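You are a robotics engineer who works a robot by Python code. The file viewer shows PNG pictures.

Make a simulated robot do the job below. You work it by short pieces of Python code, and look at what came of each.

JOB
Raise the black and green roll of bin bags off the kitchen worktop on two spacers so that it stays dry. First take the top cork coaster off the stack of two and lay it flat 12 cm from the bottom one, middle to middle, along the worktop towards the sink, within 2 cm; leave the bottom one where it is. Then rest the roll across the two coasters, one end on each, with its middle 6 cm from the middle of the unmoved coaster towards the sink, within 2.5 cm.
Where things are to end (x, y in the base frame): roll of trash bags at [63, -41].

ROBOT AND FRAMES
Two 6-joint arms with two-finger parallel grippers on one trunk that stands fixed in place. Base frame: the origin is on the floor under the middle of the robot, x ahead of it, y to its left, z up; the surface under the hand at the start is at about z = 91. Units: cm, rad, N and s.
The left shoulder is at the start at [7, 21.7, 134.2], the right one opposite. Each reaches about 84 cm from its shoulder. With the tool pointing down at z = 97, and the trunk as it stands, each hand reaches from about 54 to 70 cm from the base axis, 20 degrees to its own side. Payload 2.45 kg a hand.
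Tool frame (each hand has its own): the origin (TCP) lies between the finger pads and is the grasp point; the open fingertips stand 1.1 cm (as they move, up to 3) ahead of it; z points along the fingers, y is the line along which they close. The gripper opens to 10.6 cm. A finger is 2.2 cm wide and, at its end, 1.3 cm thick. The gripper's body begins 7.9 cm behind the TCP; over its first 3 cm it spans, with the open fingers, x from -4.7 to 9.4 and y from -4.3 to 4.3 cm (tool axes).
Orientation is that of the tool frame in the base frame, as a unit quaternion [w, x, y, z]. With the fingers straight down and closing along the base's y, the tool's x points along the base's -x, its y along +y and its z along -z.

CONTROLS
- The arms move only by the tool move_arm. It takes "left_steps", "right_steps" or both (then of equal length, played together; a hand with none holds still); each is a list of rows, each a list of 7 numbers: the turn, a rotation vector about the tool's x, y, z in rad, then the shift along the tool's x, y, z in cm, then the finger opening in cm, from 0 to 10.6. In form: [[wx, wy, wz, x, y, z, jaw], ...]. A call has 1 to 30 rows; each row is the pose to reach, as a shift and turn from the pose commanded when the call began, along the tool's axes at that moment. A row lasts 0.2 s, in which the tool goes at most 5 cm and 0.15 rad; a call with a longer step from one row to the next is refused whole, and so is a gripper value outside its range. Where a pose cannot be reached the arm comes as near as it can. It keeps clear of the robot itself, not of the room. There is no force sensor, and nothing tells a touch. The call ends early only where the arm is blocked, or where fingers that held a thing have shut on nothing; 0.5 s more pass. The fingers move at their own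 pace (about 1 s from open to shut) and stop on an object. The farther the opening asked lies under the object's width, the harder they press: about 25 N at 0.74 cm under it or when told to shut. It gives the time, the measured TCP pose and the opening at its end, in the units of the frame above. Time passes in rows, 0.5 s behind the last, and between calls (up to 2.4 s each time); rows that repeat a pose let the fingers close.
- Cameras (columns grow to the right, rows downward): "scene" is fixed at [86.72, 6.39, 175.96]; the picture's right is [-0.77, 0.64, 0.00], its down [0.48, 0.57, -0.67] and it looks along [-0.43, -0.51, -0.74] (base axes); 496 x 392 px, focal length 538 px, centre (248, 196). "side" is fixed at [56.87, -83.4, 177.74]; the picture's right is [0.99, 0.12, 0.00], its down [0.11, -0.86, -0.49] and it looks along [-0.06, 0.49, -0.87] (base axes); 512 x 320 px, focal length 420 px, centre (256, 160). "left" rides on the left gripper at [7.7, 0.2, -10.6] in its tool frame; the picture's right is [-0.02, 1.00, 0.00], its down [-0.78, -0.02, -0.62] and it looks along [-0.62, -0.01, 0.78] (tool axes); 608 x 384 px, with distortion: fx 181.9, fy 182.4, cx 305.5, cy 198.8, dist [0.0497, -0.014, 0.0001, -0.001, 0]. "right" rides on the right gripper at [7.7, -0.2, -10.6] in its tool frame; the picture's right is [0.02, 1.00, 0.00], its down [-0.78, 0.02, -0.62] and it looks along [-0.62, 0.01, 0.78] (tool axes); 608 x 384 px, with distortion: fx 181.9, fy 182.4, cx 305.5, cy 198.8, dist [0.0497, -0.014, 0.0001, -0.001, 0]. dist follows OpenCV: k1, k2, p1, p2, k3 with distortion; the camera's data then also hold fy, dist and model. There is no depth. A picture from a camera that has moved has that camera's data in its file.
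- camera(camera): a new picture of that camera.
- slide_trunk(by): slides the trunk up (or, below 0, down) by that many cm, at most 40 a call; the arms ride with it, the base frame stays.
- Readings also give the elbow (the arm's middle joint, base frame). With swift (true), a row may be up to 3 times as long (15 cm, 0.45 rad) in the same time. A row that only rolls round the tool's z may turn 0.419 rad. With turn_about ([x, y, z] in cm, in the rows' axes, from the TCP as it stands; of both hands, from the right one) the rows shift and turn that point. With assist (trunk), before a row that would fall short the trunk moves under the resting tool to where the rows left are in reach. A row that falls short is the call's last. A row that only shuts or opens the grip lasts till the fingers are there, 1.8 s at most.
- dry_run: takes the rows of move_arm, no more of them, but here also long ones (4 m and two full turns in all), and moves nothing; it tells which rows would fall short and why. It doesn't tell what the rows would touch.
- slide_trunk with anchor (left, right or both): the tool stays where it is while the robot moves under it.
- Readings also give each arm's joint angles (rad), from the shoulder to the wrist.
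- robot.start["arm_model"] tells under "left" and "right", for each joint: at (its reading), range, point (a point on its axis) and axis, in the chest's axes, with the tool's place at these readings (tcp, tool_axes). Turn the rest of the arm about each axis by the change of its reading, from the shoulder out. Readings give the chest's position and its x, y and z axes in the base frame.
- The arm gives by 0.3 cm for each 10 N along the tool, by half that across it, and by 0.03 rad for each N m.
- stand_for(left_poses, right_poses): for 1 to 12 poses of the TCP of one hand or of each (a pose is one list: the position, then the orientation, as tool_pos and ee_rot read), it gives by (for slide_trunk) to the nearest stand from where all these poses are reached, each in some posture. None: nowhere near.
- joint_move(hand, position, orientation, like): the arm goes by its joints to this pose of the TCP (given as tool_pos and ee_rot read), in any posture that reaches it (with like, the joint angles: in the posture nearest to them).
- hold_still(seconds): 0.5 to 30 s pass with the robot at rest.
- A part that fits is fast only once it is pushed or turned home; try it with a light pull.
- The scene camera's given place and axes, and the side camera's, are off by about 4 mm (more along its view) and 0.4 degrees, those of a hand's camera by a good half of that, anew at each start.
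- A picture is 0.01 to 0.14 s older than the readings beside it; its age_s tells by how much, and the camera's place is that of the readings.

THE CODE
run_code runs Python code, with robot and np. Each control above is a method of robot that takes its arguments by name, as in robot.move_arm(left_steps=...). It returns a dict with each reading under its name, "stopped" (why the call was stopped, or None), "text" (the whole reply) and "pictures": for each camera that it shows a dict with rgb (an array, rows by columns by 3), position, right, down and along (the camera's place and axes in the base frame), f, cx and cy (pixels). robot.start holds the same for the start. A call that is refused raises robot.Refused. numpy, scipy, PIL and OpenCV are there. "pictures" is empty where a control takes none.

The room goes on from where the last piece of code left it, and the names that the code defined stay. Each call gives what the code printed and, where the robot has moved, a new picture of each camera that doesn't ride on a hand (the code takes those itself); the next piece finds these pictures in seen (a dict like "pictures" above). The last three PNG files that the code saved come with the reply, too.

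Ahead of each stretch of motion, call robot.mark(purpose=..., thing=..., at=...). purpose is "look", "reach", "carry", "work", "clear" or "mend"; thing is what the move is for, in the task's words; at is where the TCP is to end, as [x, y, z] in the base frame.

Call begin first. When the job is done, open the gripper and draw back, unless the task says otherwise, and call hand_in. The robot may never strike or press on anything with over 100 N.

Request:
begin()

```text
The code runs in /workdir/runs/start0.
time: 0.0
left_tool_pos: [60.73, -3.17, 132.89]
left_ee_rot: [-0.002, -0.001, 1.0, 0.001]
left_finger_gap: 10.62
left_joint angles: [1.857, -0.407, 0.0, 0.148, 0.122, -1.981, 0.442]
left_elbow: [32.18, 9.81, 144.66]
right_tool_pos: [40.65, -44.93, 122.84]
right_ee_rot: [-0.001, 0.001, 1.0, 0.0]
right_finger_gap: 10.61
right_joint angles: [0.188, 1.747, 0.0, 1.864, 1.792, -1.7, 0.29]
right_elbow: [8.92, -50.91, 139.89]
trunk travel left (down, up): [-81.4, 12.6]
chest position: [0.41, -0.3, 134.25]
chest axes: [[1.0, 0.0004, -0.003], [-0.0004, 1.0, 0.002], [0.003, -0.002, 1.0]]
at 0 s; pictures: scene, side
```

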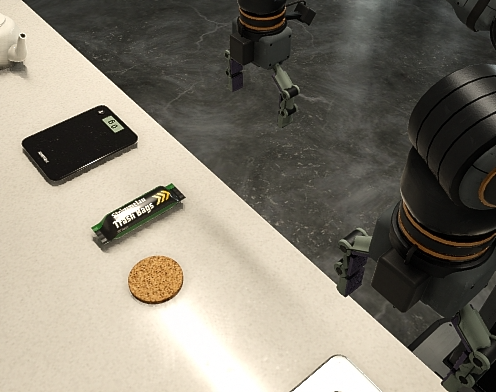

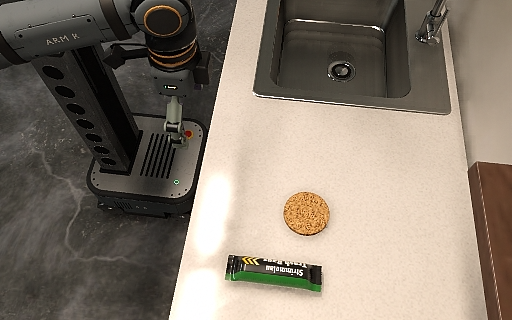

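```python
from PIL import Image
import cv2
print(robot.start.keys())
P=robot.start['pictures']
for k,v in P.items():
    print(k,{a:b for a,b in v.items() if a!='rgb'})
def crop(p,box,s,name):
    im=Image.fromarray(p['rgb']).crop(box)
    im=im.resize((im.width*s,im.height*s),Image.BICUBIC); im.save(name)
crop(P['scene'],(80,170,210,320),7,'a.png')
crop(P['side'],(210,180,350,305),7,'b.png')
r=robot.camera(camera='right'); 
Image.fromarray(r['pictures']['right']['rgb']).resize((1216,768)).save('c.png')
print(robot.start['arm_model'])
```

```text
dict_keys(['stopped', 'text', 'time', 'left_tool_pos', 'left_ee_rot', 'left_finger_gap', 'left_joint angles', 'left_elbow', 'right_tool_pos', 'right_ee_rot', 'right_finger_gap', 'right_joint angles', 'right_elbow', 'trunk travel left (down, up)', 'chest position', 'chest axes', 'pictures', 'arm_model'])
scene {'position': array([ 86.72,   6.39, 175.96]), 'right': array([-0.7667,  0.6421,  0.    ]), 'down': array([ 0.4775,  0.5702, -0.6685]), 'along': array([-0.4292, -0.5125, -0.7437]), 'f': 538.5, 'cx': 248.0, 'cy': 196.0, 'age_s': 0.04}
right {'position': array([ 32.91, -44.94, 133.38]), 'right': array([-0.0219,  0.9998,  0.0013]), 'down': array([0.7847, 0.0164, 0.6196]), 'along': array([ 0.6194,  0.0146, -0.7849]), 'f': 181.9, 'cx': 305.5, 'cy': 198.8, 'fy': 182.4, 'dist': array([ 0.0497, -0.014 ,  0.0001, -0.001 ,  0.    ]), 'model': 'radial', 'age_s': 0.045}
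left {'position': array([ 53.02,  -3.01, 143.43]), 'right': array([0.0218, 0.9998, 0.0036]), 'down': array([ 0.7849, -0.0194,  0.6193]), 'along': array([ 0.6192, -0.0106, -0.7851]), 'f': 181.9, 'cx': 305.5, 'cy': 198.8, 'fy': 182.4, 'dist': array([ 0.0497, -0.014 ,  0.0001, -0.001 ,  0.    ]), 'model': 'radial', 'age_s': 0.024}
side {'position': array([ 56.87, -83.4 , 177.74]), 'right': array([0.9925, 0.1219, 0.    ]), 'down': array([ 0.1059, -0.863 , -0.4941]), 'along': array([-0.0602,  0.4904, -0.8694]), 'f': 419.9, 'cx': 256.0, 'cy': 160.0, 'age_s': 0.049}
{'left': {'at': [1.85668, -0.40701, 0.0, 0.14765, 0.12217, -1.98025, 0.44157], 'range': [[-1.15192, 2.96706], [-0.40143, 2.56563], [0.0, 0.0], [0.03491, 2.51327], [-2.86234, 2.86234], [-2.00713, 0.95993], [-3.00197, 3.00197]], 'point': [[6.59, 15.04, 0.03], [6.59, 21.94, 0.02], [14.45, 18.41, 2.36], [31.94, 10.18, 10.67], [41.71, 5.97, 12.11], [59.88, -2.6, 20.89], [59.89, -2.61, 15.39]], 'axis': [[0.0, -1.0, 0.002], [-0.2849, 0.0019, 0.9585], [0.0, 0.0, 0.0], [-0.3795, -0.9185, -0.111], [-0.8287, 0.3908, -0.4006], [-0.4268, -0.9043, 0.0007], [-0.0021, 0.0018, 1.0]], 'slides': [False, False, False, False, False, False, False], 'tcp': [59.92, -2.64, -0.81], 'tool_axes': [[-1.0, -0.0006, -0.0021], [-0.0006, 1.0, -0.0018], [0.0021, -0.0018, -1.0]]}, 'right': {'at': [0.18832, 1.74795, 0.0, 1.86314, 1.79228, -1.69908, 0.28955], 'range': [[-1.15192, 2.96706], [-0.40143, 2.56563], [0.0, 0.0], [0.03491, 2.51327], [-2.86234, 2.86234], [-2.00713, 0.95993], [-3.00197, 3.00197]], 'point': [[6.59, -14.49, 0.09], [6.59, -21.4, 0.11], [6.29, -30.18, 1.67], [8.5, -50.68, 5.88], [19.04, -50.54, 7.89], [39.86, -44.31, 10.78], [39.89, -44.33, 5.28]], 'axis': [[0.0, -1.0, 0.002], [-0.9817, -0.0004, -0.1902], [0.0, 0.0, 0.0], [-0.1872,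 0.1781, 0.966], [0.9497, 0.284, 0.1317], [0.2859, -0.9583, 0.0047], [0.005, -0.0034, -1.0]], 'slides': [False, False, False, False, False, False, False], 'tcp': [39.97, -44.38, -10.92], 'tool_axes': [[-1.0, -0.0004, -0.005], [-0.0004, 1.0, -0.0034], [0.005, -0.0034, -1.0]]}}
at 0 s; pictures: a.png, b.png, c.png
```

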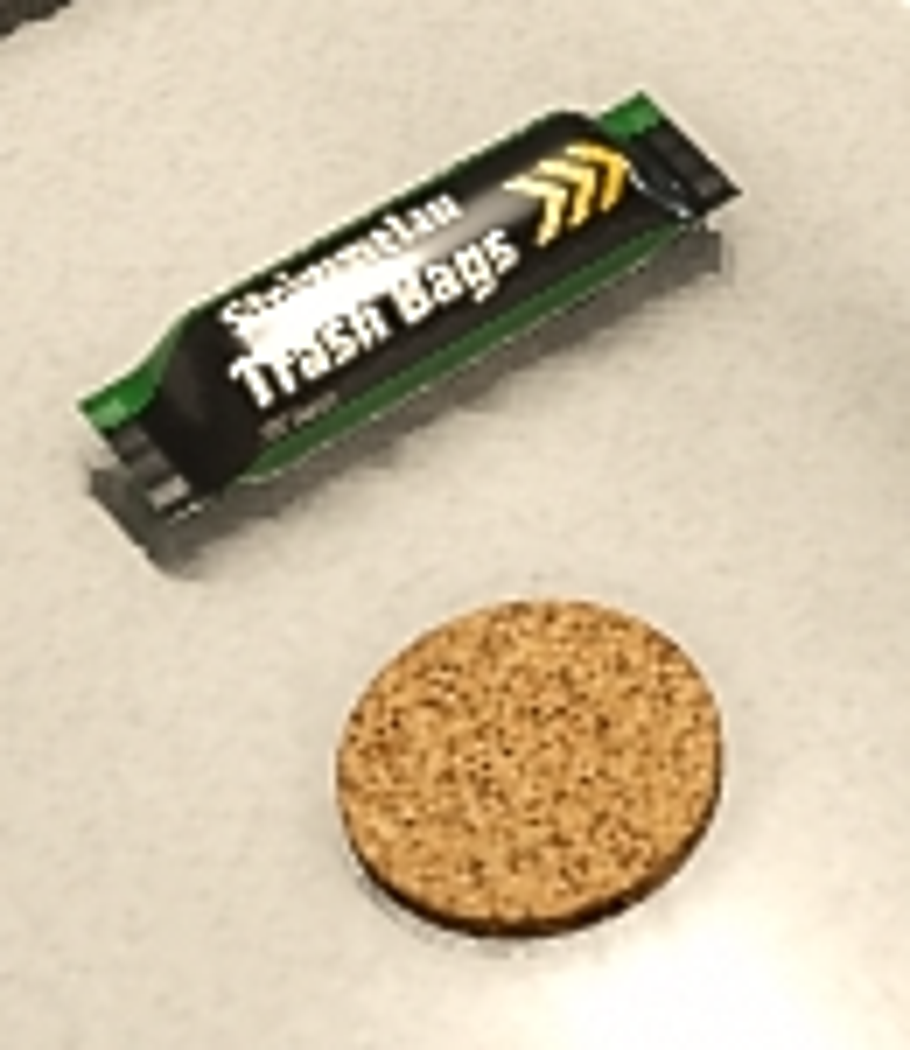

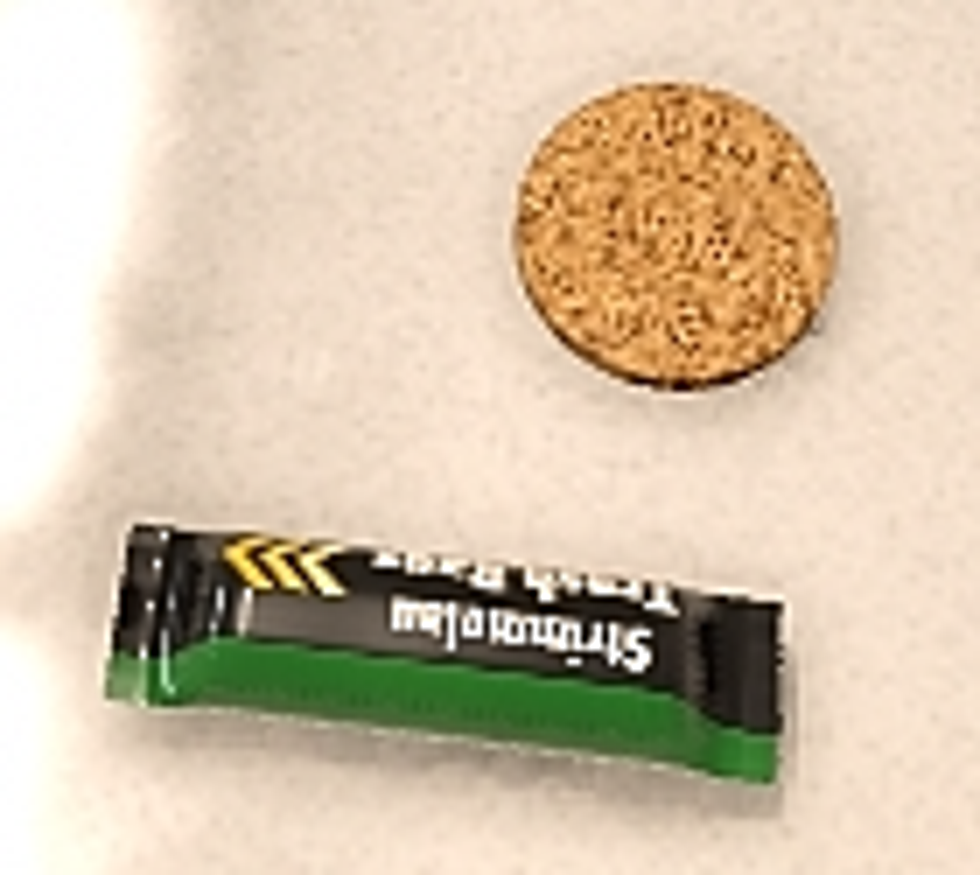

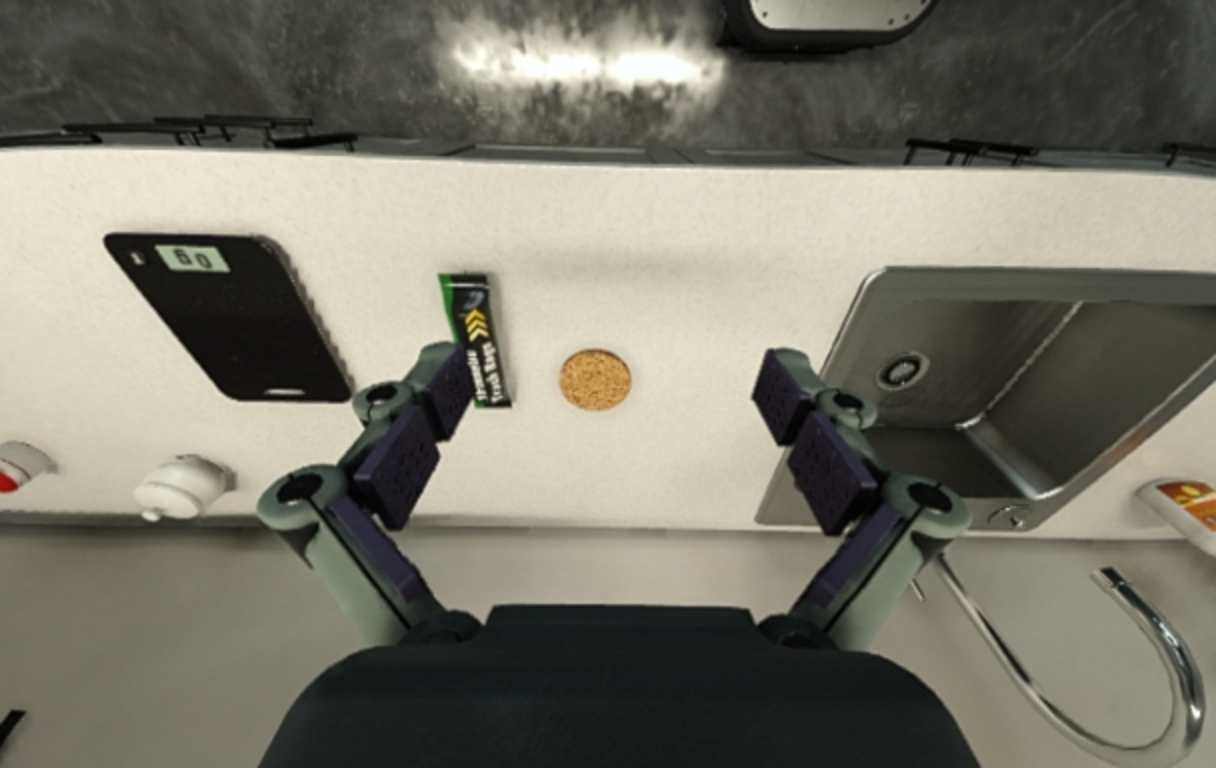

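```python
from scipy.spatial.transform import Rotation as Rot
from scipy.optimize import least_squares
from scipy import ndimage as ndi
def ray(p,u,v):
    if 'dist' in p:
        K=np.array([[p['f'],0,p['cx']],[0,p['fy'],p['cy']],[0,0,1]])
        x,y=cv2.undistortPointsIter(np.array([[[u,v]]],float),K,np.array(p['dist']),None,None,(3,100,1e-9))[0,0]
    else: x,y=(u-p['cx'])/p['f'],(v-p['cy'])/p['f']
    d=p['along']+x*p['right']+y*p['down']; return d/np.linalg.norm(d)
def hit(p,u,v,z):
    d=ray(p,u,v); return p['position']+d*(z-p['position'][2])/d[2]
def proj(p,X):
    X=np.atleast_2d(X)-p['position']
    C=np.stack([X@p['right'],X@p['down'],X@p['along']],1)
    K=np.array([[p['f'],0,p['cx']],[0,p.get('fy',p['f']),p['cy']],[0,0,1]])
    return cv2.projectPoints(C,np.zeros(3),np.zeros(3),K,np.array(p.get('dist',np.zeros(5))))[0][:,0]
def tri(obs):
    A=np.zeros((3,3));b=np.zeros(3)
    for p,u,v in obs:
        d=ray(p,u,v);M=np.eye(3)-np.outer(d,d);A+=M;b+=M@p['position']
    X=np.linalg.solve(A,b)
    return X,[np.round(proj(p,X)[0]-[u,v],1) for p,u,v in obs]
np.set_printoptions(precision=2,suppress=True)
S,D,Rr,L=P['scene'],P['side'],P['right'],P['left']
sa=lambda x,y:(S,80+x/7-.5,170+y/7-.5)
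sb=lambda x,y:(D,210+x/7-.5,180+y/7-.5)
sc=lambda x,y:(Rr,x/2-.5,y/2-.5)
print('coaster',tri([sa(529,760),sb(676,230),sc(595,380)]))
print('corners')
for o in [[sa(643,90),sb(105,697),sc(439,274)],[sa(742,192),sb(133,524),sc(486,274)],[sa(78,406),sb(775,783)],[sa(170,522),sb(786,602),sc(511,407)]]:
    print(tri(o))
def corkmask(p):
    a=p['rgb'].astype(float); s=(a[...,0]-a[...,2])/(a.sum(2)+1)
    return s
for p,c in [(S,(156,279)),(D,(306,213)),(Rr,(297,190))]:
    s=corkmask(p); m=ndi.binary_fill_holes(s>0.14); lab,n=ndi.label(m); m=lab==lab[c[1],c[0]]
    cs=cv2.findContours(m.astype(np.uint8),cv2.RETR_EXTERNAL,cv2.CHAIN_APPROX_NONE)[0][0][:,0]
    for z in (91,92,93):
        X=np.array([hit(p,u,v,z) for u,v in cs])
        print(z,cv2.fitEllipse(X[:,:2].astype(np.float32)))
for u,v in [(237,0),(203,160),(169,319)]: print(hit(D,u,v,91))
for u,v in [(25,0),(240,197),(450,391)]: print(hit(S,u,v,91))
Image.fromarray(L['rgb']).resize((1216,768)).save('c.png')
Image.fromarray(S['rgb']).resize((496*3,392*3),Image.BICUBIC).save('a.png')
Image.fromarray(D['rgb']).resize((512*3,320*3),Image.BICUBIC).save('b.png')
```

```text
coaster (array([ 63.66, -46.83,  91.05]), [array([4.4, 0.6]), array([0.6, 1.8]), array([-0.6,  1.9])])
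corners
(array([ 48.25, -63.83,  92.86]), [array([3.2, 0.2]), array([0.6, 1.7]), array([-0.3,  1.9])])
(array([ 48.22, -58.72,  92.63]), [array([3.3, 0. ]), array([0.5, 1.8]), array([-0.2,  2.1])])
(array([ 67.59, -63.83,  93.34]), [array([ 2.3, -0.6]), array([2.2, 1. ])])
(array([ 67.46, -58.78,  92.67]), [array([3.5, 0.3]), array([0.6, 2.2]), array([0.1, 1.5])])
91 ((64.23016357421875, -47.37972640991211), (10.09655475616455, 10.539387702941895), 162.53280639648438)
92 ((64.49488067626953, -46.74684143066406), (9.977715492248535, 10.415337562561035), 162.5327911376953)
93 ((64.75959014892578, -46.11396026611328), (9.85887622833252, 10.29128646850586), 162.53280639648438)
91 ((63.51247024536133, -46.467586517333984), (10.0772123336792, 10.349200248718262), 164.82177734375)
92 ((63.435890197753906, -46.89337158203125), (9.96103572845459, 10.229887008666992), 164.8218536376953)
93 ((63.359310150146484, -47.31915283203125), (9.844856262207031, 10.110573768615723), 164.8218231201172)
91 ((63.383445739746094, -46.62687683105469), (10.041850090026855, 10.406752586364746), 84.91145324707031)
92 ((62.664390563964844, -46.58707046508789), (9.804902076721191, 10.161194801330566), 84.91148376464844)
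93 ((61.94533920288086, -46.54726791381836), (9.567954063415527, 9.915637969970703), 84.91162109375)
[38.35 20.23 91.  ]
[ 38.37 -36.01  91.  ]
[ 38.34 -72.04  91.  ]
[  38.25 -161.01   91.  ]
[ 39.17 -53.03  91.  ]
[39.84  0.77 91.  ]
at 0 s; pictures: c.png, a.png, b.png
```

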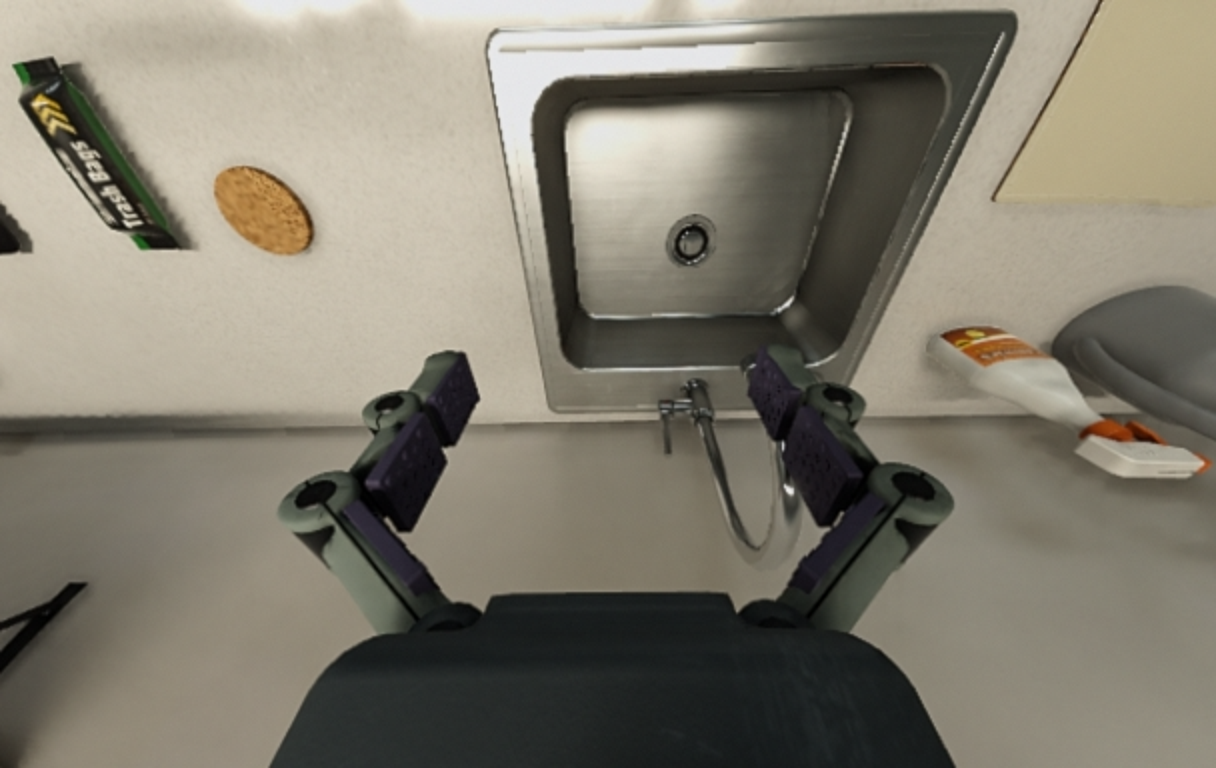

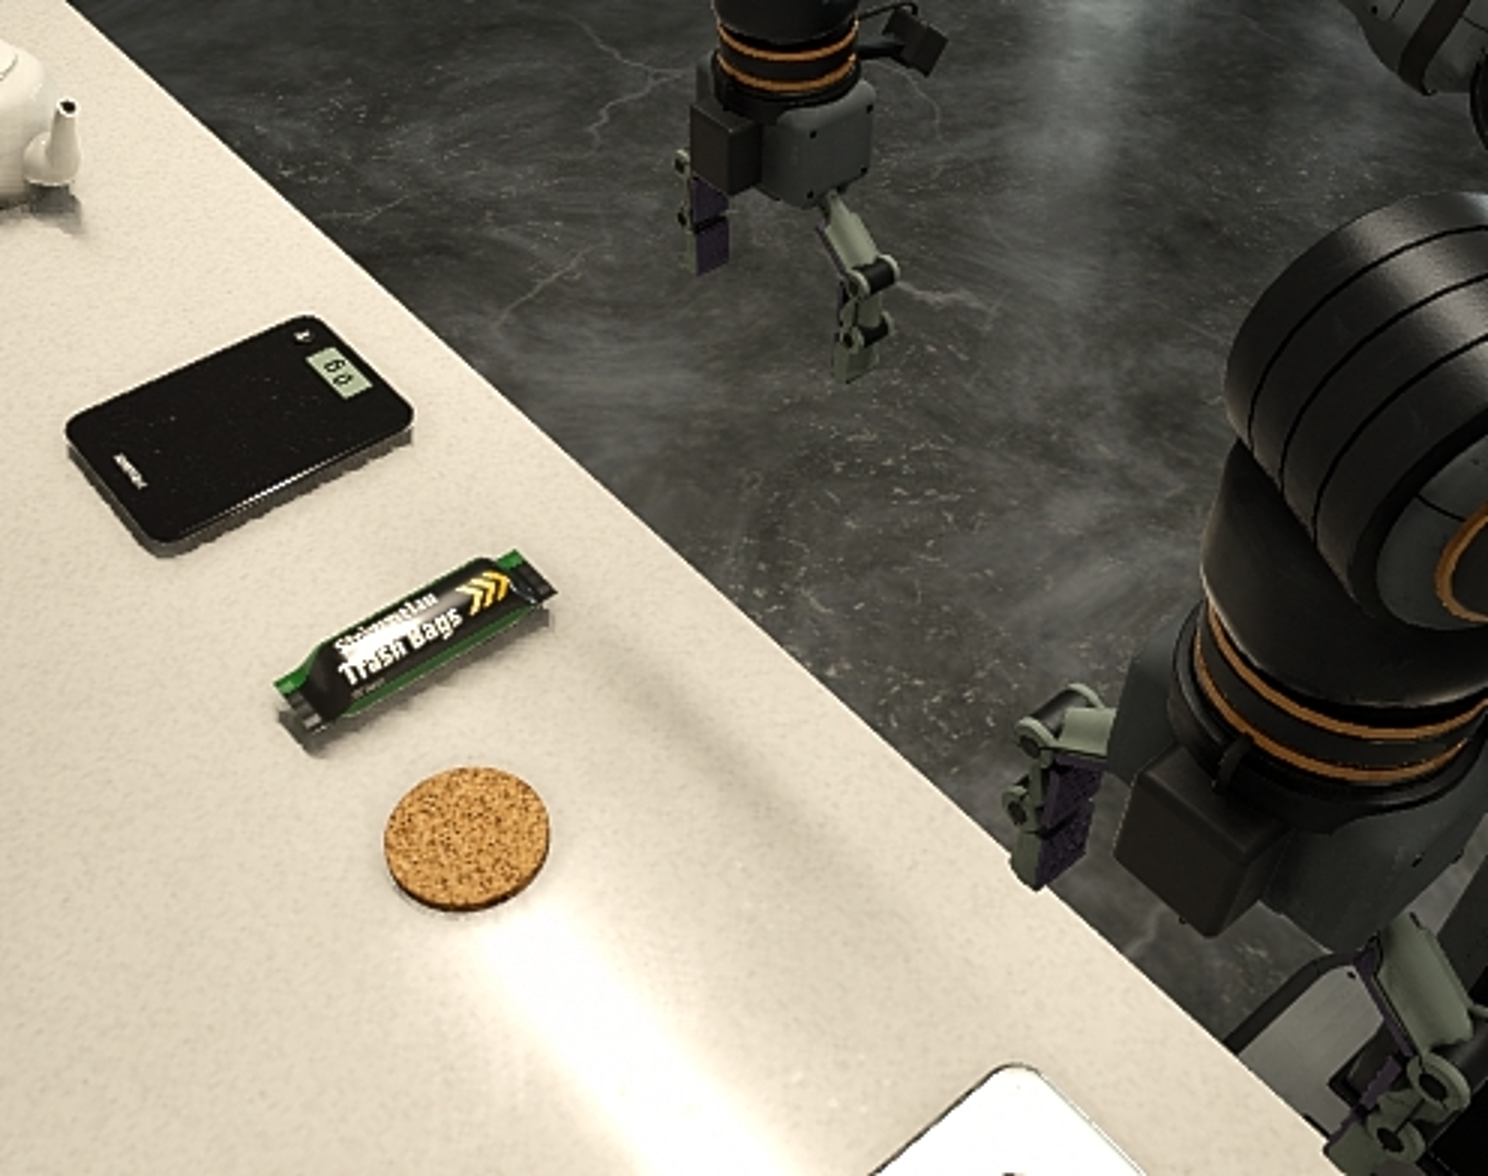

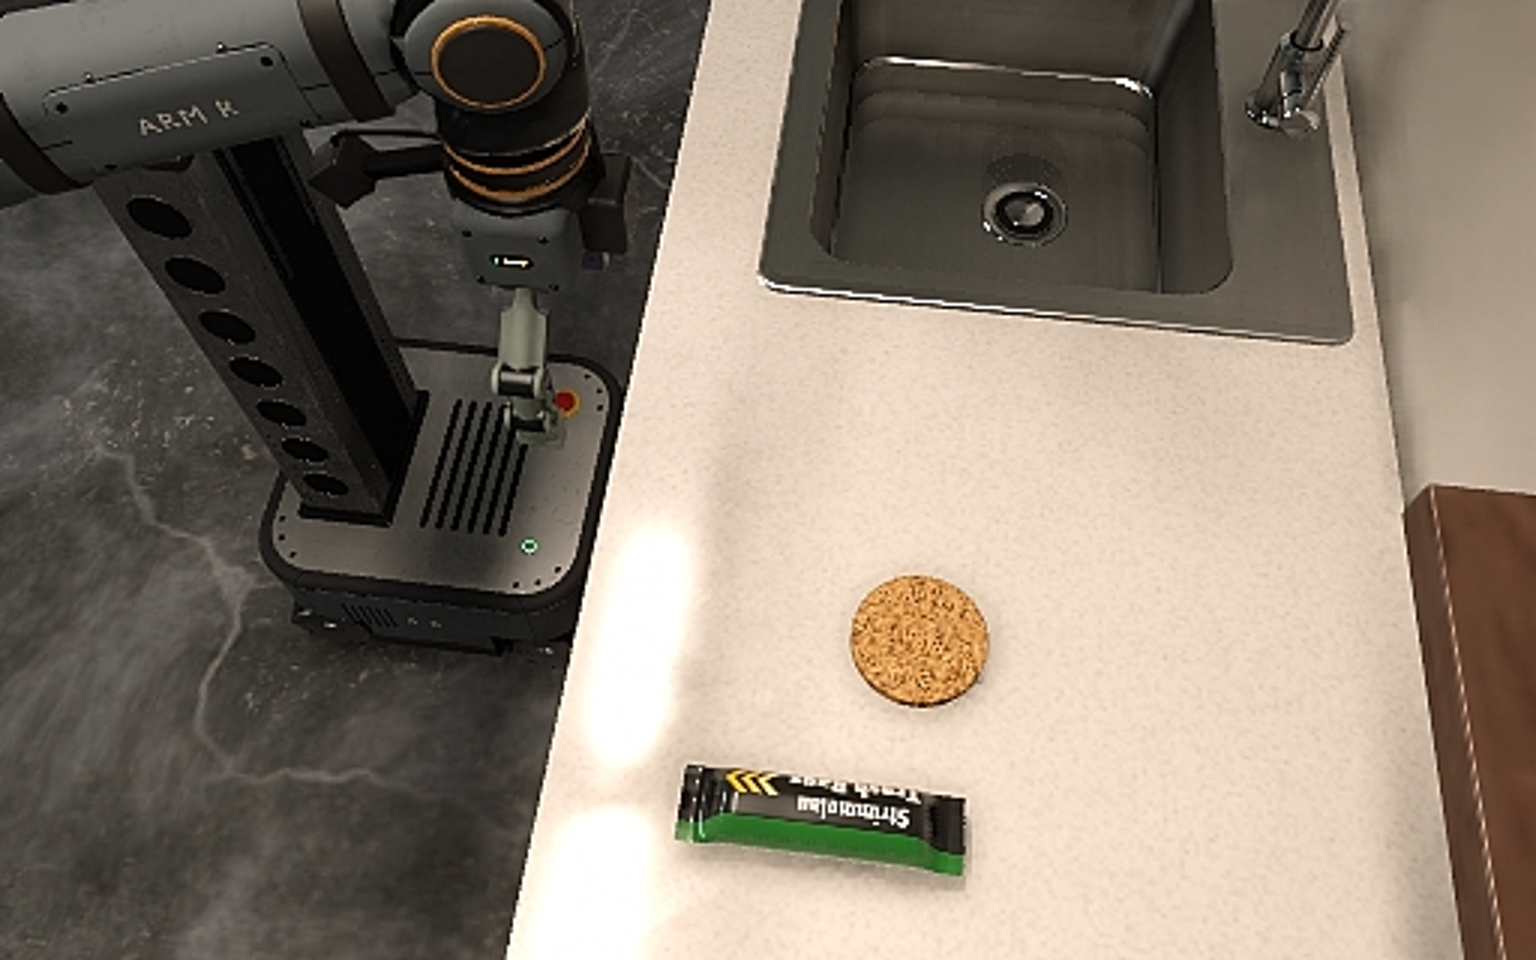

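```python
sl=lambda x,y:(L,x/2-.5,y/2-.5)
print('spout',tri([sl(752,365),sc(1105,572)]))
print('base',tri([sl(695,388),(D,1275/3,105/3)]))
print('coaster',tri([sl(264,210),sc(595,380)]),tri([sl(264,210),sc(595,380),sb(676,230)]))
R0=Rot.from_quat([0,1,0,0])
def ori(yaw,tilt=0): return Rot.from_euler('z',yaw,degrees=True)*Rot.from_euler('y',-tilt,degrees=True)*R0
def q(R): x,y,z,w=R.as_quat(); return [w,x,y,z]
def pose(p,R): return [float(a) for a in list(p)+q(R)]
print(ori(0,10).apply([0,0,1]))
for ps in [[pose([63.3,-46.9,93],ori(-30))],[pose([63.3,-46.9,93],ori(-30)),pose([63.3,-46.9,100],ori(-30)),pose([63.3,-34.9,92],ori(-30))],[pose([57.7,-61.3,94],ori(0))],[pose([57.7,-61.3,94],ori(0,10))],[pose([57.7,-61.3,94],ori(0,15))],[pose([57.7,-61.3,94],ori(0,20))],[pose([63.3,-40.9,94],ori(90,15))],[pose([63.3,-40.9,94],ori(-90,15))]]:
    print(ps[0][:3],robot.stand_for(right_poses=ps)['text'])
```

```text
spout (array([ 73.26,  10.91, 112.33]), [array([ 0.9, -1.4]), array([-1.,  1.])])
base (array([93.12, 11.51, 91.04]), [array([0.6, 1.8]), array([-2.3,  1.4])])
coaster (array([ 62.88, -46.67,  91.32]), [array([ 0.1, -0.3]), array([-0.1,  0.2])]) (array([ 63.12, -46.64,  91.26]), [array([1. , 0.8]), array([0. , 0.8]), array([-1.7,  0.4])])
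[ 0.17  0.   -0.98]
[63.3, -46.9, 93.0] by: None
[63.3, -46.9, 93.0] by: None
[57.7, -61.3, 94.0] by: None
[57.7, -61.3, 94.0] by: None
[57.7, -61.3, 94.0] by: None
[57.7, -61.3, 94.0] by: -20.0
[63.3, -40.9, 94.0] by: None
[63.3, -40.9, 94.0] by: -20.0
at 0 s; pictures: scene, side
```

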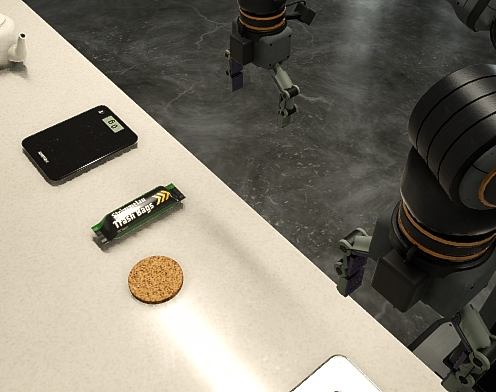

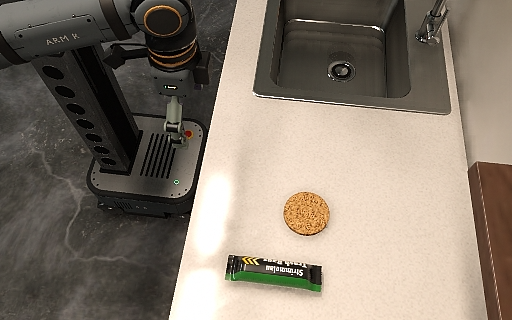

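```python
AM=robot.start['arm_model']['right']
def fk(qq,chest=np.array([0.41,-0.3,134.25]),ax=np.array(robot.start['chest axes'])):
    p=np.array(AM['tcp']);Rm=np.array(AM['tool_axes']).T
    for i in reversed(range(7)):
        a=np.array(AM['axis'][i]);
        if not a.any(): continue
        Rj=Rot.from_rotvec(a/np.linalg.norm(a)*(qq[i]-AM['at'][i])).as_matrix();c=np.array(AM['point'][i])
        p=c+Rj@(p-c);Rm=Rj@Rm
    return chest+ax.T@p,Rot.from_matrix(ax.T@Rm)
print(fk(AM['at'])[0])
idx=[0,1,3,4,5,6];rg=np.array(AM['range'])[idx]
def ik(p,R,dz=0,q0=None):
    q0=np.array(AM['at'])[idx] if q0 is None else q0
    def f(x):
        qq=np.zeros(7);qq[idx]=x;a,b=fk(qq,np.array([0.41,-0.3,134.25+dz]))
        return np.r_[a-p,30*(b*R.inv()).as_rotvec()]
    s=least_squares(f,np.clip(q0,rg[:,0]+1e-4,rg[:,1]-1e-4),bounds=(rg[:,0],rg[:,1]))
    return s.x,round(np.linalg.norm(s.fun),2)
for t in (0,3,5,8,10,15):
    p=[63.2,-46.7,93]
    print('coaster',t,robot.stand_for(right_poses=[pose(p,ori(-25,t))])['text'],[ik(p,ori(-25,t),dz) for dz in (-10,-20)])
def lean(az,t,yaw): 
    a=np.radians(az); return Rot.from_rotvec(np.radians(t)*np.array([np.sin(a),-np.cos(a),0]))*ori(yaw)
for t in (10,15,20,25,30):
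    p=[57.7,-61.3,94]
    print('roll',t,robot.stand_for(right_poses=[pose(p,ori(0,t))])['text'],ik(p,ori(0,t),-20))
    print('roll lean',t,robot.stand_for(right_poses=[pose(p,lean(-40,t,0))])['text'],ik(p,lean(-40,t,0),-20))
```

```text
[ 40.36 -44.64 123.12]
coaster 0 by: None [(array([ 1.26,  0.42,  0.25,  0.12, -1.54,  0.03]), np.float64(0.0)), (array([-0.97,  2.57,  0.99,  2.86, -1.06,  0.07]), np.float64(4.9))]
coaster 3 by: None [(array([ 1.07,  0.43,  0.58,  0.2 , -1.63,  0.07]), np.float64(0.0)), (array([-0.96,  2.57,  1.02,  2.85, -1.  ,  0.08]), np.float64(4.3))]
coaster 5 by: None [(array([ 1.  ,  0.44,  0.68,  0.23, -1.64,  0.09]), np.float64(0.0)), (array([ 1.13,  0.46,  0.78,  0.2 , -1.86,  0.09]), np.float64(0.0))]
coaster 8 by: -20.0 [(array([ 0.93,  0.45,  0.81,  0.26, -1.64,  0.12]), np.float64(0.0)), (array([ 1.06,  0.47,  0.89,  0.23, -1.85,  0.11]), np.float64(0.0))]
coaster 10 by: -20.0 [(array([ 0.88,  0.46,  0.88,  0.27, -1.63,  0.14]), np.float64(0.0)), (array([ 1.02,  0.48,  0.96,  0.25, -1.84,  0.13]), np.float64(0.0))]
coaster 15 by: -20.0 [(array([ 0.78,  0.48,  1.03,  0.3 , -1.6 ,  0.18]), np.float64(0.0)), (array([ 0.93,  0.5 ,  1.11,  0.29, -1.81,  0.17]), np.float64(0.0))]
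roll 10 by: None (array([ 1.23,  0.73,  0.52,  0.34, -1.69, -0.62]), np.float64(0.0))
roll lean 10 by: None (array([-1.11,  2.43,  0.66,  2.81, -1.11, -0.56]), np.float64(0.0))
roll 15 by: None (array([ 1.07,  0.79,  0.73,  0.52, -1.69, -0.56]), np.float64(0.0))
roll lean 15 by: -20.0 (array([-0.97,  2.39,  0.87,  2.65, -0.94, -0.46]), np.float64(0.0))
roll 20 by: -20.0 (array([ 0.93,  0.85,  0.88,  0.68, -1.64, -0.5 ]), np.float64(0.0))
roll lean 20 by: -20.0 (array([-0.87,  2.35,  1.03,  2.48, -0.81, -0.34]), np.float64(0.0))
roll 25 by: -20.0 (array([ 0.81,  0.92,  0.99,  0.83, -1.56, -0.45]), np.float64(0.0))
roll lean 25 by: -20.0 (array([-0.79,  2.31,  1.16,  2.28, -0.7 , -0.19]), np.float64(0.0))
roll 30 by: -20.0 (array([ 0.68,  0.99,  1.08,  0.98, -1.45, -0.4 ]), np.float64(0.0))
roll lean 30 by: -20.0 (array([-0.72,  2.26,  1.27,  2.04, -0.61, -0.01]), np.float64(0.0))
at 0 s; pictures: scene, side
```

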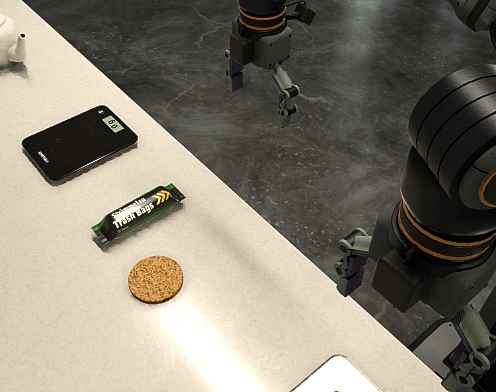

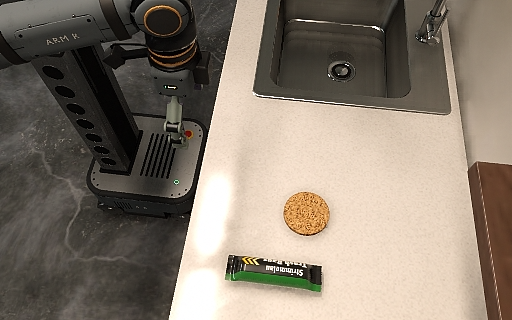

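```python
from scipy.spatial.transform import Slerp
def Rq(w): return Rot.from_quat([w[1],w[2],w[3],w[0]])
cur=[np.array(robot.start['right_tool_pos']),Rq(robot.start['right_ee_rot'])]
def row(p,R,j,c=None):
    c=c or cur
    return [float(a) for a in list((c[1].inv()*R).as_rotvec())+list(c[1].inv().apply(np.array(p)-c[0]))+[j]]
def line(p0,R0_,p1,R1,n,ease=True):
    s=Slerp([0,1],Rot.concatenate([R0_,R1]));t=np.arange(1,n+1)/n
    if ease: t=t*t*(3-2*t)
    return [(np.array(p0)*(1-a)+np.array(p1)*a,s(a)) for a in t]
for tgt,Rt in [([63.2,-46.7,108],ori(-25,3)),([63.2,-46.7,108],ori(-25,0)),([63.2,-46.7,93],ori(-25,8))]:
    path=line(*cur,tgt,Rt,12)
    print(robot.dry_run(right_steps=[row(p,R,10.6) for p,R in path])['text'])
    qq=None
    for p,R in path:
        qq,e=ik(p,R,0,qq);print(qq,e)
```

```text
right hand would fall short: row 8, 9, 10, 11, 12 (row 8: joint 2 at its end (1 is at the shoulder); short by 0.6 cm and 0.017 rad; another posture of the arm reaches the last pose; with assist the robot looks for a place from which the rows are in reach)
[ 0.09  1.85  1.83  1.87 -1.59  0.26] 0.0
[-0.02  1.97  1.8   1.96 -1.46  0.24] 0.0
[-0.16  2.1   1.74  2.07 -1.32  0.22] 0.0
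[-0.31  2.23  1.66  2.2  -1.19  0.19] 0.0
[-0.47  2.34  1.56  2.34 -1.09  0.16] 0.0
[-0.62  2.43  1.44  2.48 -1.03  0.13] 0.0
[-0.76  2.51  1.31  2.62 -1.    0.1 ] 0.0
[-0.89  2.57  1.17  2.73 -0.99  0.08] 0.38
[-0.96  2.57  1.11  2.79 -0.96  0.07] 1.95
[-1.01  2.57  1.06  2.84 -0.94  0.06] 3.25
[-1.03  2.57  1.04  2.86 -0.91  0.07] 4.14
[-1.04  2.57  1.04  2.86 -0.9   0.07] 4.48
right hand would fall short: row 8, 9, 10, 11, 12 (row 8: joint 2 at its end (1 is at the shoulder); short by 1.2 cm and 0.017 rad; another posture of the arm reaches the last pose; with assist the robot looks for a place from which the rows are in reach)
[ 0.09  1.86  1.83  1.87 -1.59  0.26] 0.0
[-0.03  1.98  1.79  1.97 -1.46  0.24] 0.0
[-0.17  2.12  1.73  2.08 -1.32  0.21] 0.0
[-0.33  2.24  1.65  2.22 -1.2   0.18] 0.0
[-0.49  2.35  1.54  2.36 -1.11  0.14] 0.0
[-0.64  2.45  1.41  2.51 -1.06  0.1 ] 0.0
[-0.79  2.53  1.26  2.66 -1.04  0.07] 0.0
[-0.91  2.57  1.14  2.76 -1.04  0.05] 0.81
[-0.98  2.57  1.07  2.82 -1.01  0.04] 2.45
[-1.02  2.57  1.02  2.86 -0.99  0.04] 3.8
[-1.04  2.57  1.03  2.86 -0.96  0.07] 4.78
[-1.04  2.57  1.03  2.86 -0.95  0.07] 5.15
right hand would fall short: row 8, 9, 10, 11, 12 (row 8: joint 2 at its end (1 is at the shoulder); short by 1.2 cm and 0.017 rad; another posture of the arm reaches the last pose; with assist the robot looks for a place from which the rows are in reach)
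[ 0.1   1.83  1.84  1.85 -1.6   0.27] 0.0
[-0.02  1.93  1.81  1.91 -1.46  0.26] 0.0
[-0.18  2.05  1.77  2.   -1.29  0.26] 0.0
[-0.36  2.17  1.7   2.11 -1.1   0.24] 0.0
[-0.56  2.3   1.61  2.26 -0.94  0.21] 0.0
[-0.76  2.41  1.48  2.44 -0.81  0.16] 0.0
[-0.95  2.51  1.34  2.63 -0.74  0.1 ] 0.0
[-1.11  2.57  1.19  2.8  -0.69  0.04] 0.7
[-1.15  2.57  1.19  2.83 -0.6   0.06] 3.02
[-1.15  2.57  1.23  2.81 -0.53  0.12] 5.5
[-1.15  2.57  1.25  2.79 -0.48  0.16] 7.22
[-1.15  2.57  1.26  2.79 -0.46  0.18] 7.86
at 0 s; pictures: scene, side
```

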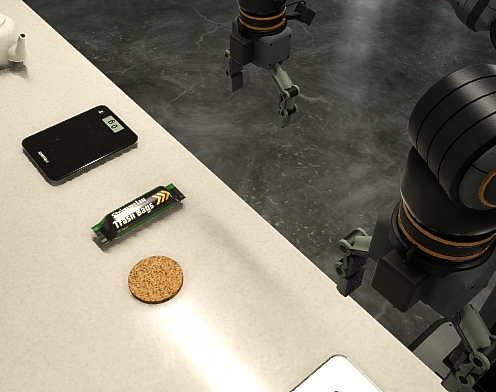

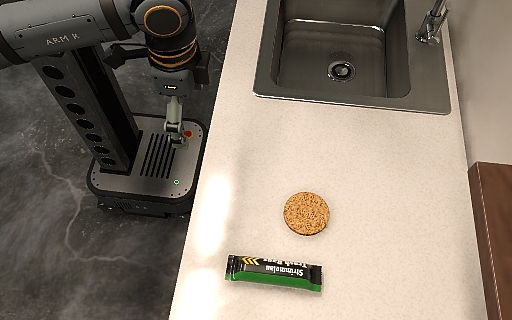

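```python
qe=np.array([1.07,.43,.58,.2,-1.63,.07])
for dz in (-10,-12,-15):
    print(dz)
    for n,p,R in [('hov',[62,-46.1,100],ori(-25,3)),('g',[63.2,-46.7,93],ori(-25,3)),('g2',[63.2,-46.7,93],ori(-25,2)),('pl',[63.2,-34.7,92.5],ori(-25,3)),('up',[63.2,-34.7,100],ori(-25,3)),('rh',[57.5,-61.3,101],ori(0,13)),('rg',[57.7,-61.3,94],ori(0,13)),('mid',[60,-51,100],ori(-45,13)),('rp',[63.2,-40.7,95],ori(-90,13)),('rp+',[63.2,-40.7,95],ori(90,13)),('rup',[62,-40,104],ori(-90,13))]:
        print(n,ik(p,R,dz,qe))
for p in ([58,-44.3,112],[61,-45.7,112]):
    q1,e=ik(p,ori(-25,3),0,qe);print(q1,e)
    for a in np.linspace(0,1,9):
        qq=np.array(AM['at']);qq[idx]=qq[idx]*(1-a)+q1*a;pp,RR=fk(qq);print(pp,RR.apply([0,0,1]))
```

```text
-10
hov (array([ 1.04,  0.46,  0.83,  0.23, -1.86,  0.11]), np.float64(0.0))
g (array([ 1.07,  0.43,  0.58,  0.2 , -1.63,  0.07]), np.float64(0.0))
g2 (array([ 1.11,  0.43,  0.51,  0.18, -1.62,  0.06]), np.float64(0.0))
pl (array([ 0.86,  0.25,  0.98,  0.16, -1.81,  0.29]), np.float64(0.0))
up (array([ 0.96,  0.26,  1.05,  0.15, -1.97,  0.29]), np.float64(0.0))
rh (array([ 1.05,  0.77,  0.68,  0.5 , -1.65, -0.58]), np.float64(0.0))
rg (array([ 0.99,  0.74,  0.56,  0.51, -1.48, -0.61]), np.float64(0.0))
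mid (array([ 0.85,  0.58,  1.1 ,  0.3 , -1.8 ,  0.47]), np.float64(0.0))
rp (array([ 0.95,  0.27,  0.89, -0.06, -1.81,  1.33]), np.float64(0.0))
rp+ (array([ 1.15,  0.41,  0.49,  0.38, -1.75, -1.91]), np.float64(0.0))
rup (array([ 1.04,  0.28,  1.01, -0.09, -2.01,  1.29]), np.float64(0.64))
-12
hov (array([ 1.08,  0.46,  0.84,  0.22, -1.9 ,  0.11]), np.float64(0.0))
g (array([ 1.08,  0.44,  0.62,  0.2 , -1.68,  0.08]), np.float64(0.0))
g2 (array([ 1.12,  0.44,  0.56,  0.19, -1.68,  0.07]), np.float64(0.0))
pl (array([ 0.88,  0.26,  1.01,  0.16, -1.85,  0.29]), np.float64(0.0))
up (array([ 1.  ,  0.26,  1.05,  0.14, -2.01,  0.28]), np.float64(0.05))
rh (array([ 1.09,  0.77,  0.68,  0.48, -1.69, -0.58]), np.float64(0.0))
rg (array([ 1.  ,  0.75,  0.6 ,  0.51, -1.53, -0.6 ]), np.float64(0.0))
mid (array([ 0.89,  0.58,  1.11,  0.29, -1.84,  0.46]), np.float64(0.0))
rp (array([ 0.97,  0.28,  0.91, -0.07, -1.85,  1.32]), np.float64(0.0))
rp+ (array([ 1.16,  0.42,  0.53,  0.38, -1.8 , -1.89]), np.float64(0.0))
rup (array([ 1.1 ,  0.27,  0.95, -0.11, -2.01,  1.28]), np.float64(1.35))
-15
hov (array([ 1.14,  0.46,  0.84,  0.2 , -1.95,  0.1 ]), np.float64(0.0))
g (array([ 1.11,  0.45,  0.66,  0.2 , -1.75,  0.08]), np.float64(0.0))
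g2 (array([ 1.14,  0.44,  0.61,  0.18, -1.75,  0.07]), np.float64(0.0))
pl (array([ 0.92,  0.26,  1.04,  0.15, -1.92,  0.29]), np.float64(0.0))
up (array([ 1.09,  0.26,  0.96,  0.12, -2.01,  0.27]), np.float64(1.28))
rh (array([ 1.16,  0.77,  0.67,  0.43, -1.74, -0.59]), np.float64(0.0))
rg (array([ 1.03,  0.76,  0.64,  0.5 , -1.6 , -0.59]), np.float64(0.0))
mid (array([ 0.95,  0.58,  1.1 ,  0.27, -1.9 ,  0.45]), np.float64(0.0))
rp (array([ 1.01,  0.28,  0.93, -0.08, -1.91,  1.31]), np.float64(0.0))
rp+ (array([ 1.19,  0.42,  0.57,  0.38, -1.87, -1.87]), np.float64(0.0))
rup (array([ 1.21,  0.27,  0.84, -0.14, -2.01,  1.26]), np.float64(2.19))
[ 0.87  0.52  1.16  0.37 -2.01  0.21] 1.03
[ 40.36 -44.64 123.12] [ 0. -0. -1.]
[ 42.87 -48.09 122.8 ] [ 0.1  -0.02 -0.99]
[ 45.09 -50.94 121.84] [ 0.17 -0.03 -0.99]
[ 47.19 -52.92 120.26] [ 0.21 -0.04 -0.98]
[ 49.32 -53.79 118.23] [ 0.22 -0.04 -0.98]
[ 51.57 -53.4  116.02] [ 0.21 -0.03 -0.98]
[ 53.93 -51.69 113.94] [ 0.17 -0.02 -0.98]
[ 56.33 -48.73 112.32] [ 0.12 -0.02 -0.99]
[ 58.61 -44.67 111.44] [ 0.06 -0.02 -1.  ]
[ 1.02  0.48  0.94  0.26 -1.94  0.13] 0.0
[ 40.36 -44.64 123.12] [ 0. -0. -1.]
[ 43.42 -49.03 123.4 ] [ 0.13 -0.02 -0.99]
[ 45.92 -52.79 122.77] [ 0.21 -0.03 -0.98]
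[ 48.19 -55.47 121.21] [ 0.26 -0.04 -0.97]
[ 50.5  -56.71 118.95] [ 0.26 -0.04 -0.96]
[ 53.02 -56.29 116.43] [ 0.24 -0.03 -0.97]
[ 55.72 -54.18 114.14] [ 0.19 -0.02 -0.98]
[ 58.46 -50.55 112.54] [ 0.12 -0.01 -0.99]
[ 61.  -45.7 112. ] [ 0.05 -0.02 -1.  ]
at 0 s; pictures: none, as the robot has not moved
```

```python
Rg=ori(-28,3)
robot.mark(purpose='reach',thing='top cork coaster',at=[63.0,-46.7,93.0])
tp=[62.5,-46.4,111]
r=robot.joint_move(hand='right',position=tp,orientation=[float(a) for a in q(Rg)],like=[1.05,.46,0,.8,.23,-1.87,.15])
print(r['text'])
cur=[np.array(tp),Rg]
views=[(robot.start,Rr)]
def snap(name='c.png'):
    r=robot.camera(camera='right');p=r['pictures']['right'];views.append((r,p))
    Image.fromarray(p['rgb']).resize((1216,768),Image.BICUBIC).save(name);return r,p
r,p=snap();print(r['text'])
```

```text
time: 3.4
left_tool_pos: [60.69, -3.35, 132.93]
left_ee_rot: [-0.003, -0.001, 1.0, 0.002]
left_finger_gap: 10.62
left_joint angles: [1.841, -0.41, 0.0, 0.176, 0.115, -1.995, 0.445]
left_elbow: [32.68, 9.68, 144.26]
right_tool_pos: [62.64, -46.4, 111.08]
right_ee_rot: [0.025, 0.241, 0.97, -0.006]
right_finger_gap: 10.61
right_joint angles: [1.07, 0.464, 0.0, 0.838, 0.225, -1.888, 0.159]
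right_elbow: [31.78, -35.04, 124.19]
trunk travel left (down, up): [-81.4, 12.6]
chest position: [0.56, -0.28, 134.22]
chest axes: [[1.0, 0.0001, -0.004], [-0.0001, 1.0, 0.0017], [0.004, -0.0017, 1.0]]
taken
at 3 s; pictures: scene, side, c.png
```

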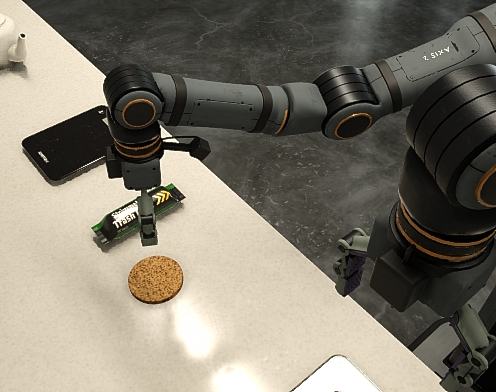

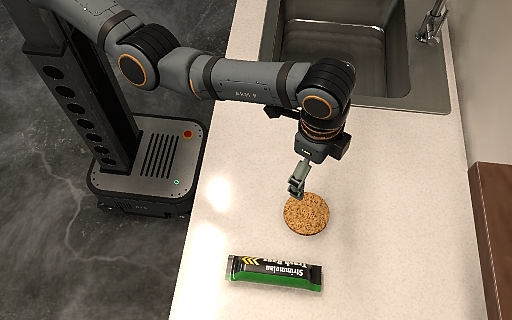

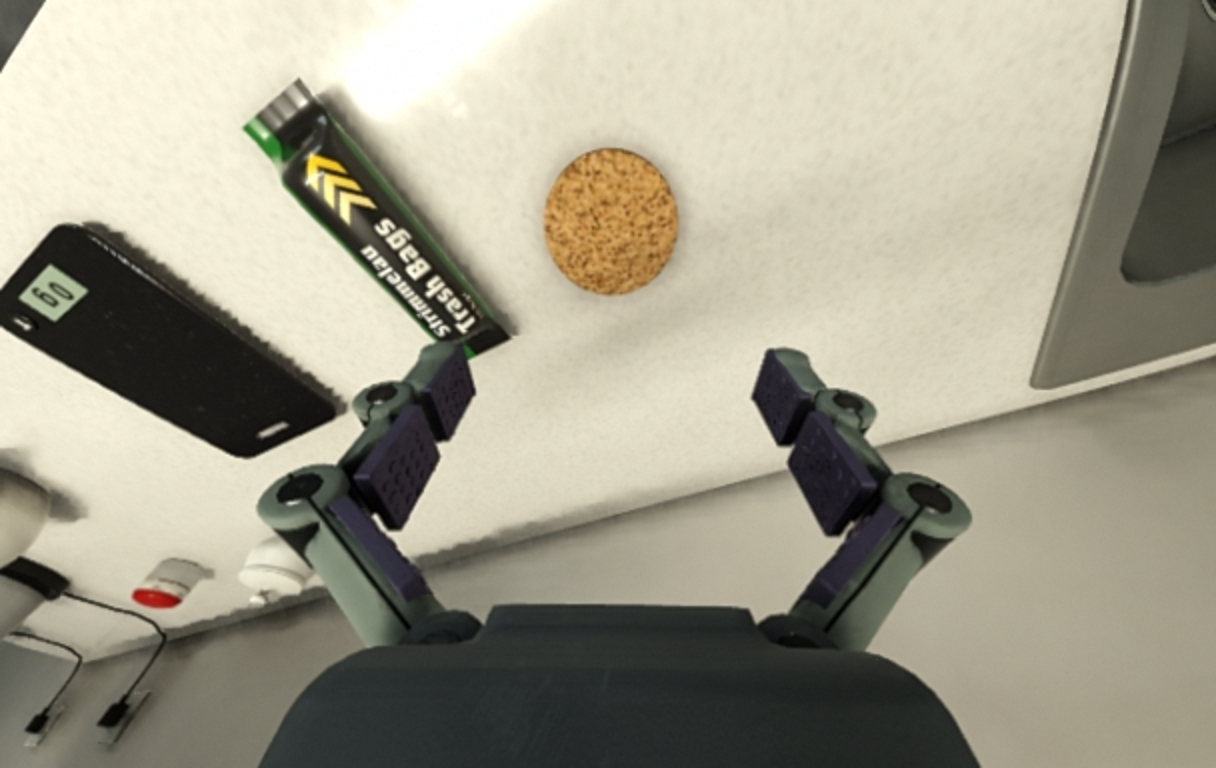

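```python
print({a:b for a,b in p.items() if a!='rgb'}, r.keys())
seen1=dict(seen)
rd=[(np.array(robot.start['right_tool_pos']),Rq(robot.start['right_ee_rot'])),(np.array([62.64,-46.4,111.08]),Rq([0.025, 0.241, 0.97, -0.006]))]
r2=robot.slide_trunk(by=-10);print(r2['text'])
rd.append((np.array(r2['right_tool_pos']),Rq(r2['right_ee_rot'])))
cur[0]=cur[0]+[0,0,-10]
r,p=snap()
```

```text
{'position': array([ 54.94, -42.6 , 121.32]), 'right': array([0.45, 0.89, 0.  ]), 'down': array([ 0.67, -0.34,  0.66]), 'along': array([ 0.59, -0.3 , -0.75]), 'f': 181.9, 'cx': 305.5, 'cy': 198.8, 'fy': 182.4, 'dist': array([ 0.05, -0.01,  0.  , -0.  ,  0.  ]), 'model': 'radial', 'age_s': 0.045} dict_keys(['stopped', 'text', 'taken', 'pictures'])
time: 5.2
left_tool_pos: [60.74, -3.06, 123.02]
left_ee_rot: [-0.002, -0.001, 1.0, 0.002]
left_finger_gap: 10.62
left_joint angles: [1.855, -0.408, 0.0, 0.154, 0.12, -1.986, 0.443]
left_elbow: [32.27, 9.62, 134.63]
right_tool_pos: [62.51, -46.45, 101.23]
right_ee_rot: [0.025, 0.241, 0.97, -0.006]
right_finger_gap: 10.61
right_joint angles: [1.075, 0.464, 0.0, 0.829, 0.223, -1.887, 0.157]
right_elbow: [32.02, -34.91, 114.18]
trunk travel left (down, up): [-71.4, 22.6]
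chest position: [0.48, -0.29, 124.23]
chest axes: [[1.0, 0.0, -0.0036], [0.0, 1.0, 0.0015], [0.0036, -0.0015, 1.0]]
at 5 s; pictures: scene, side, c.png
```

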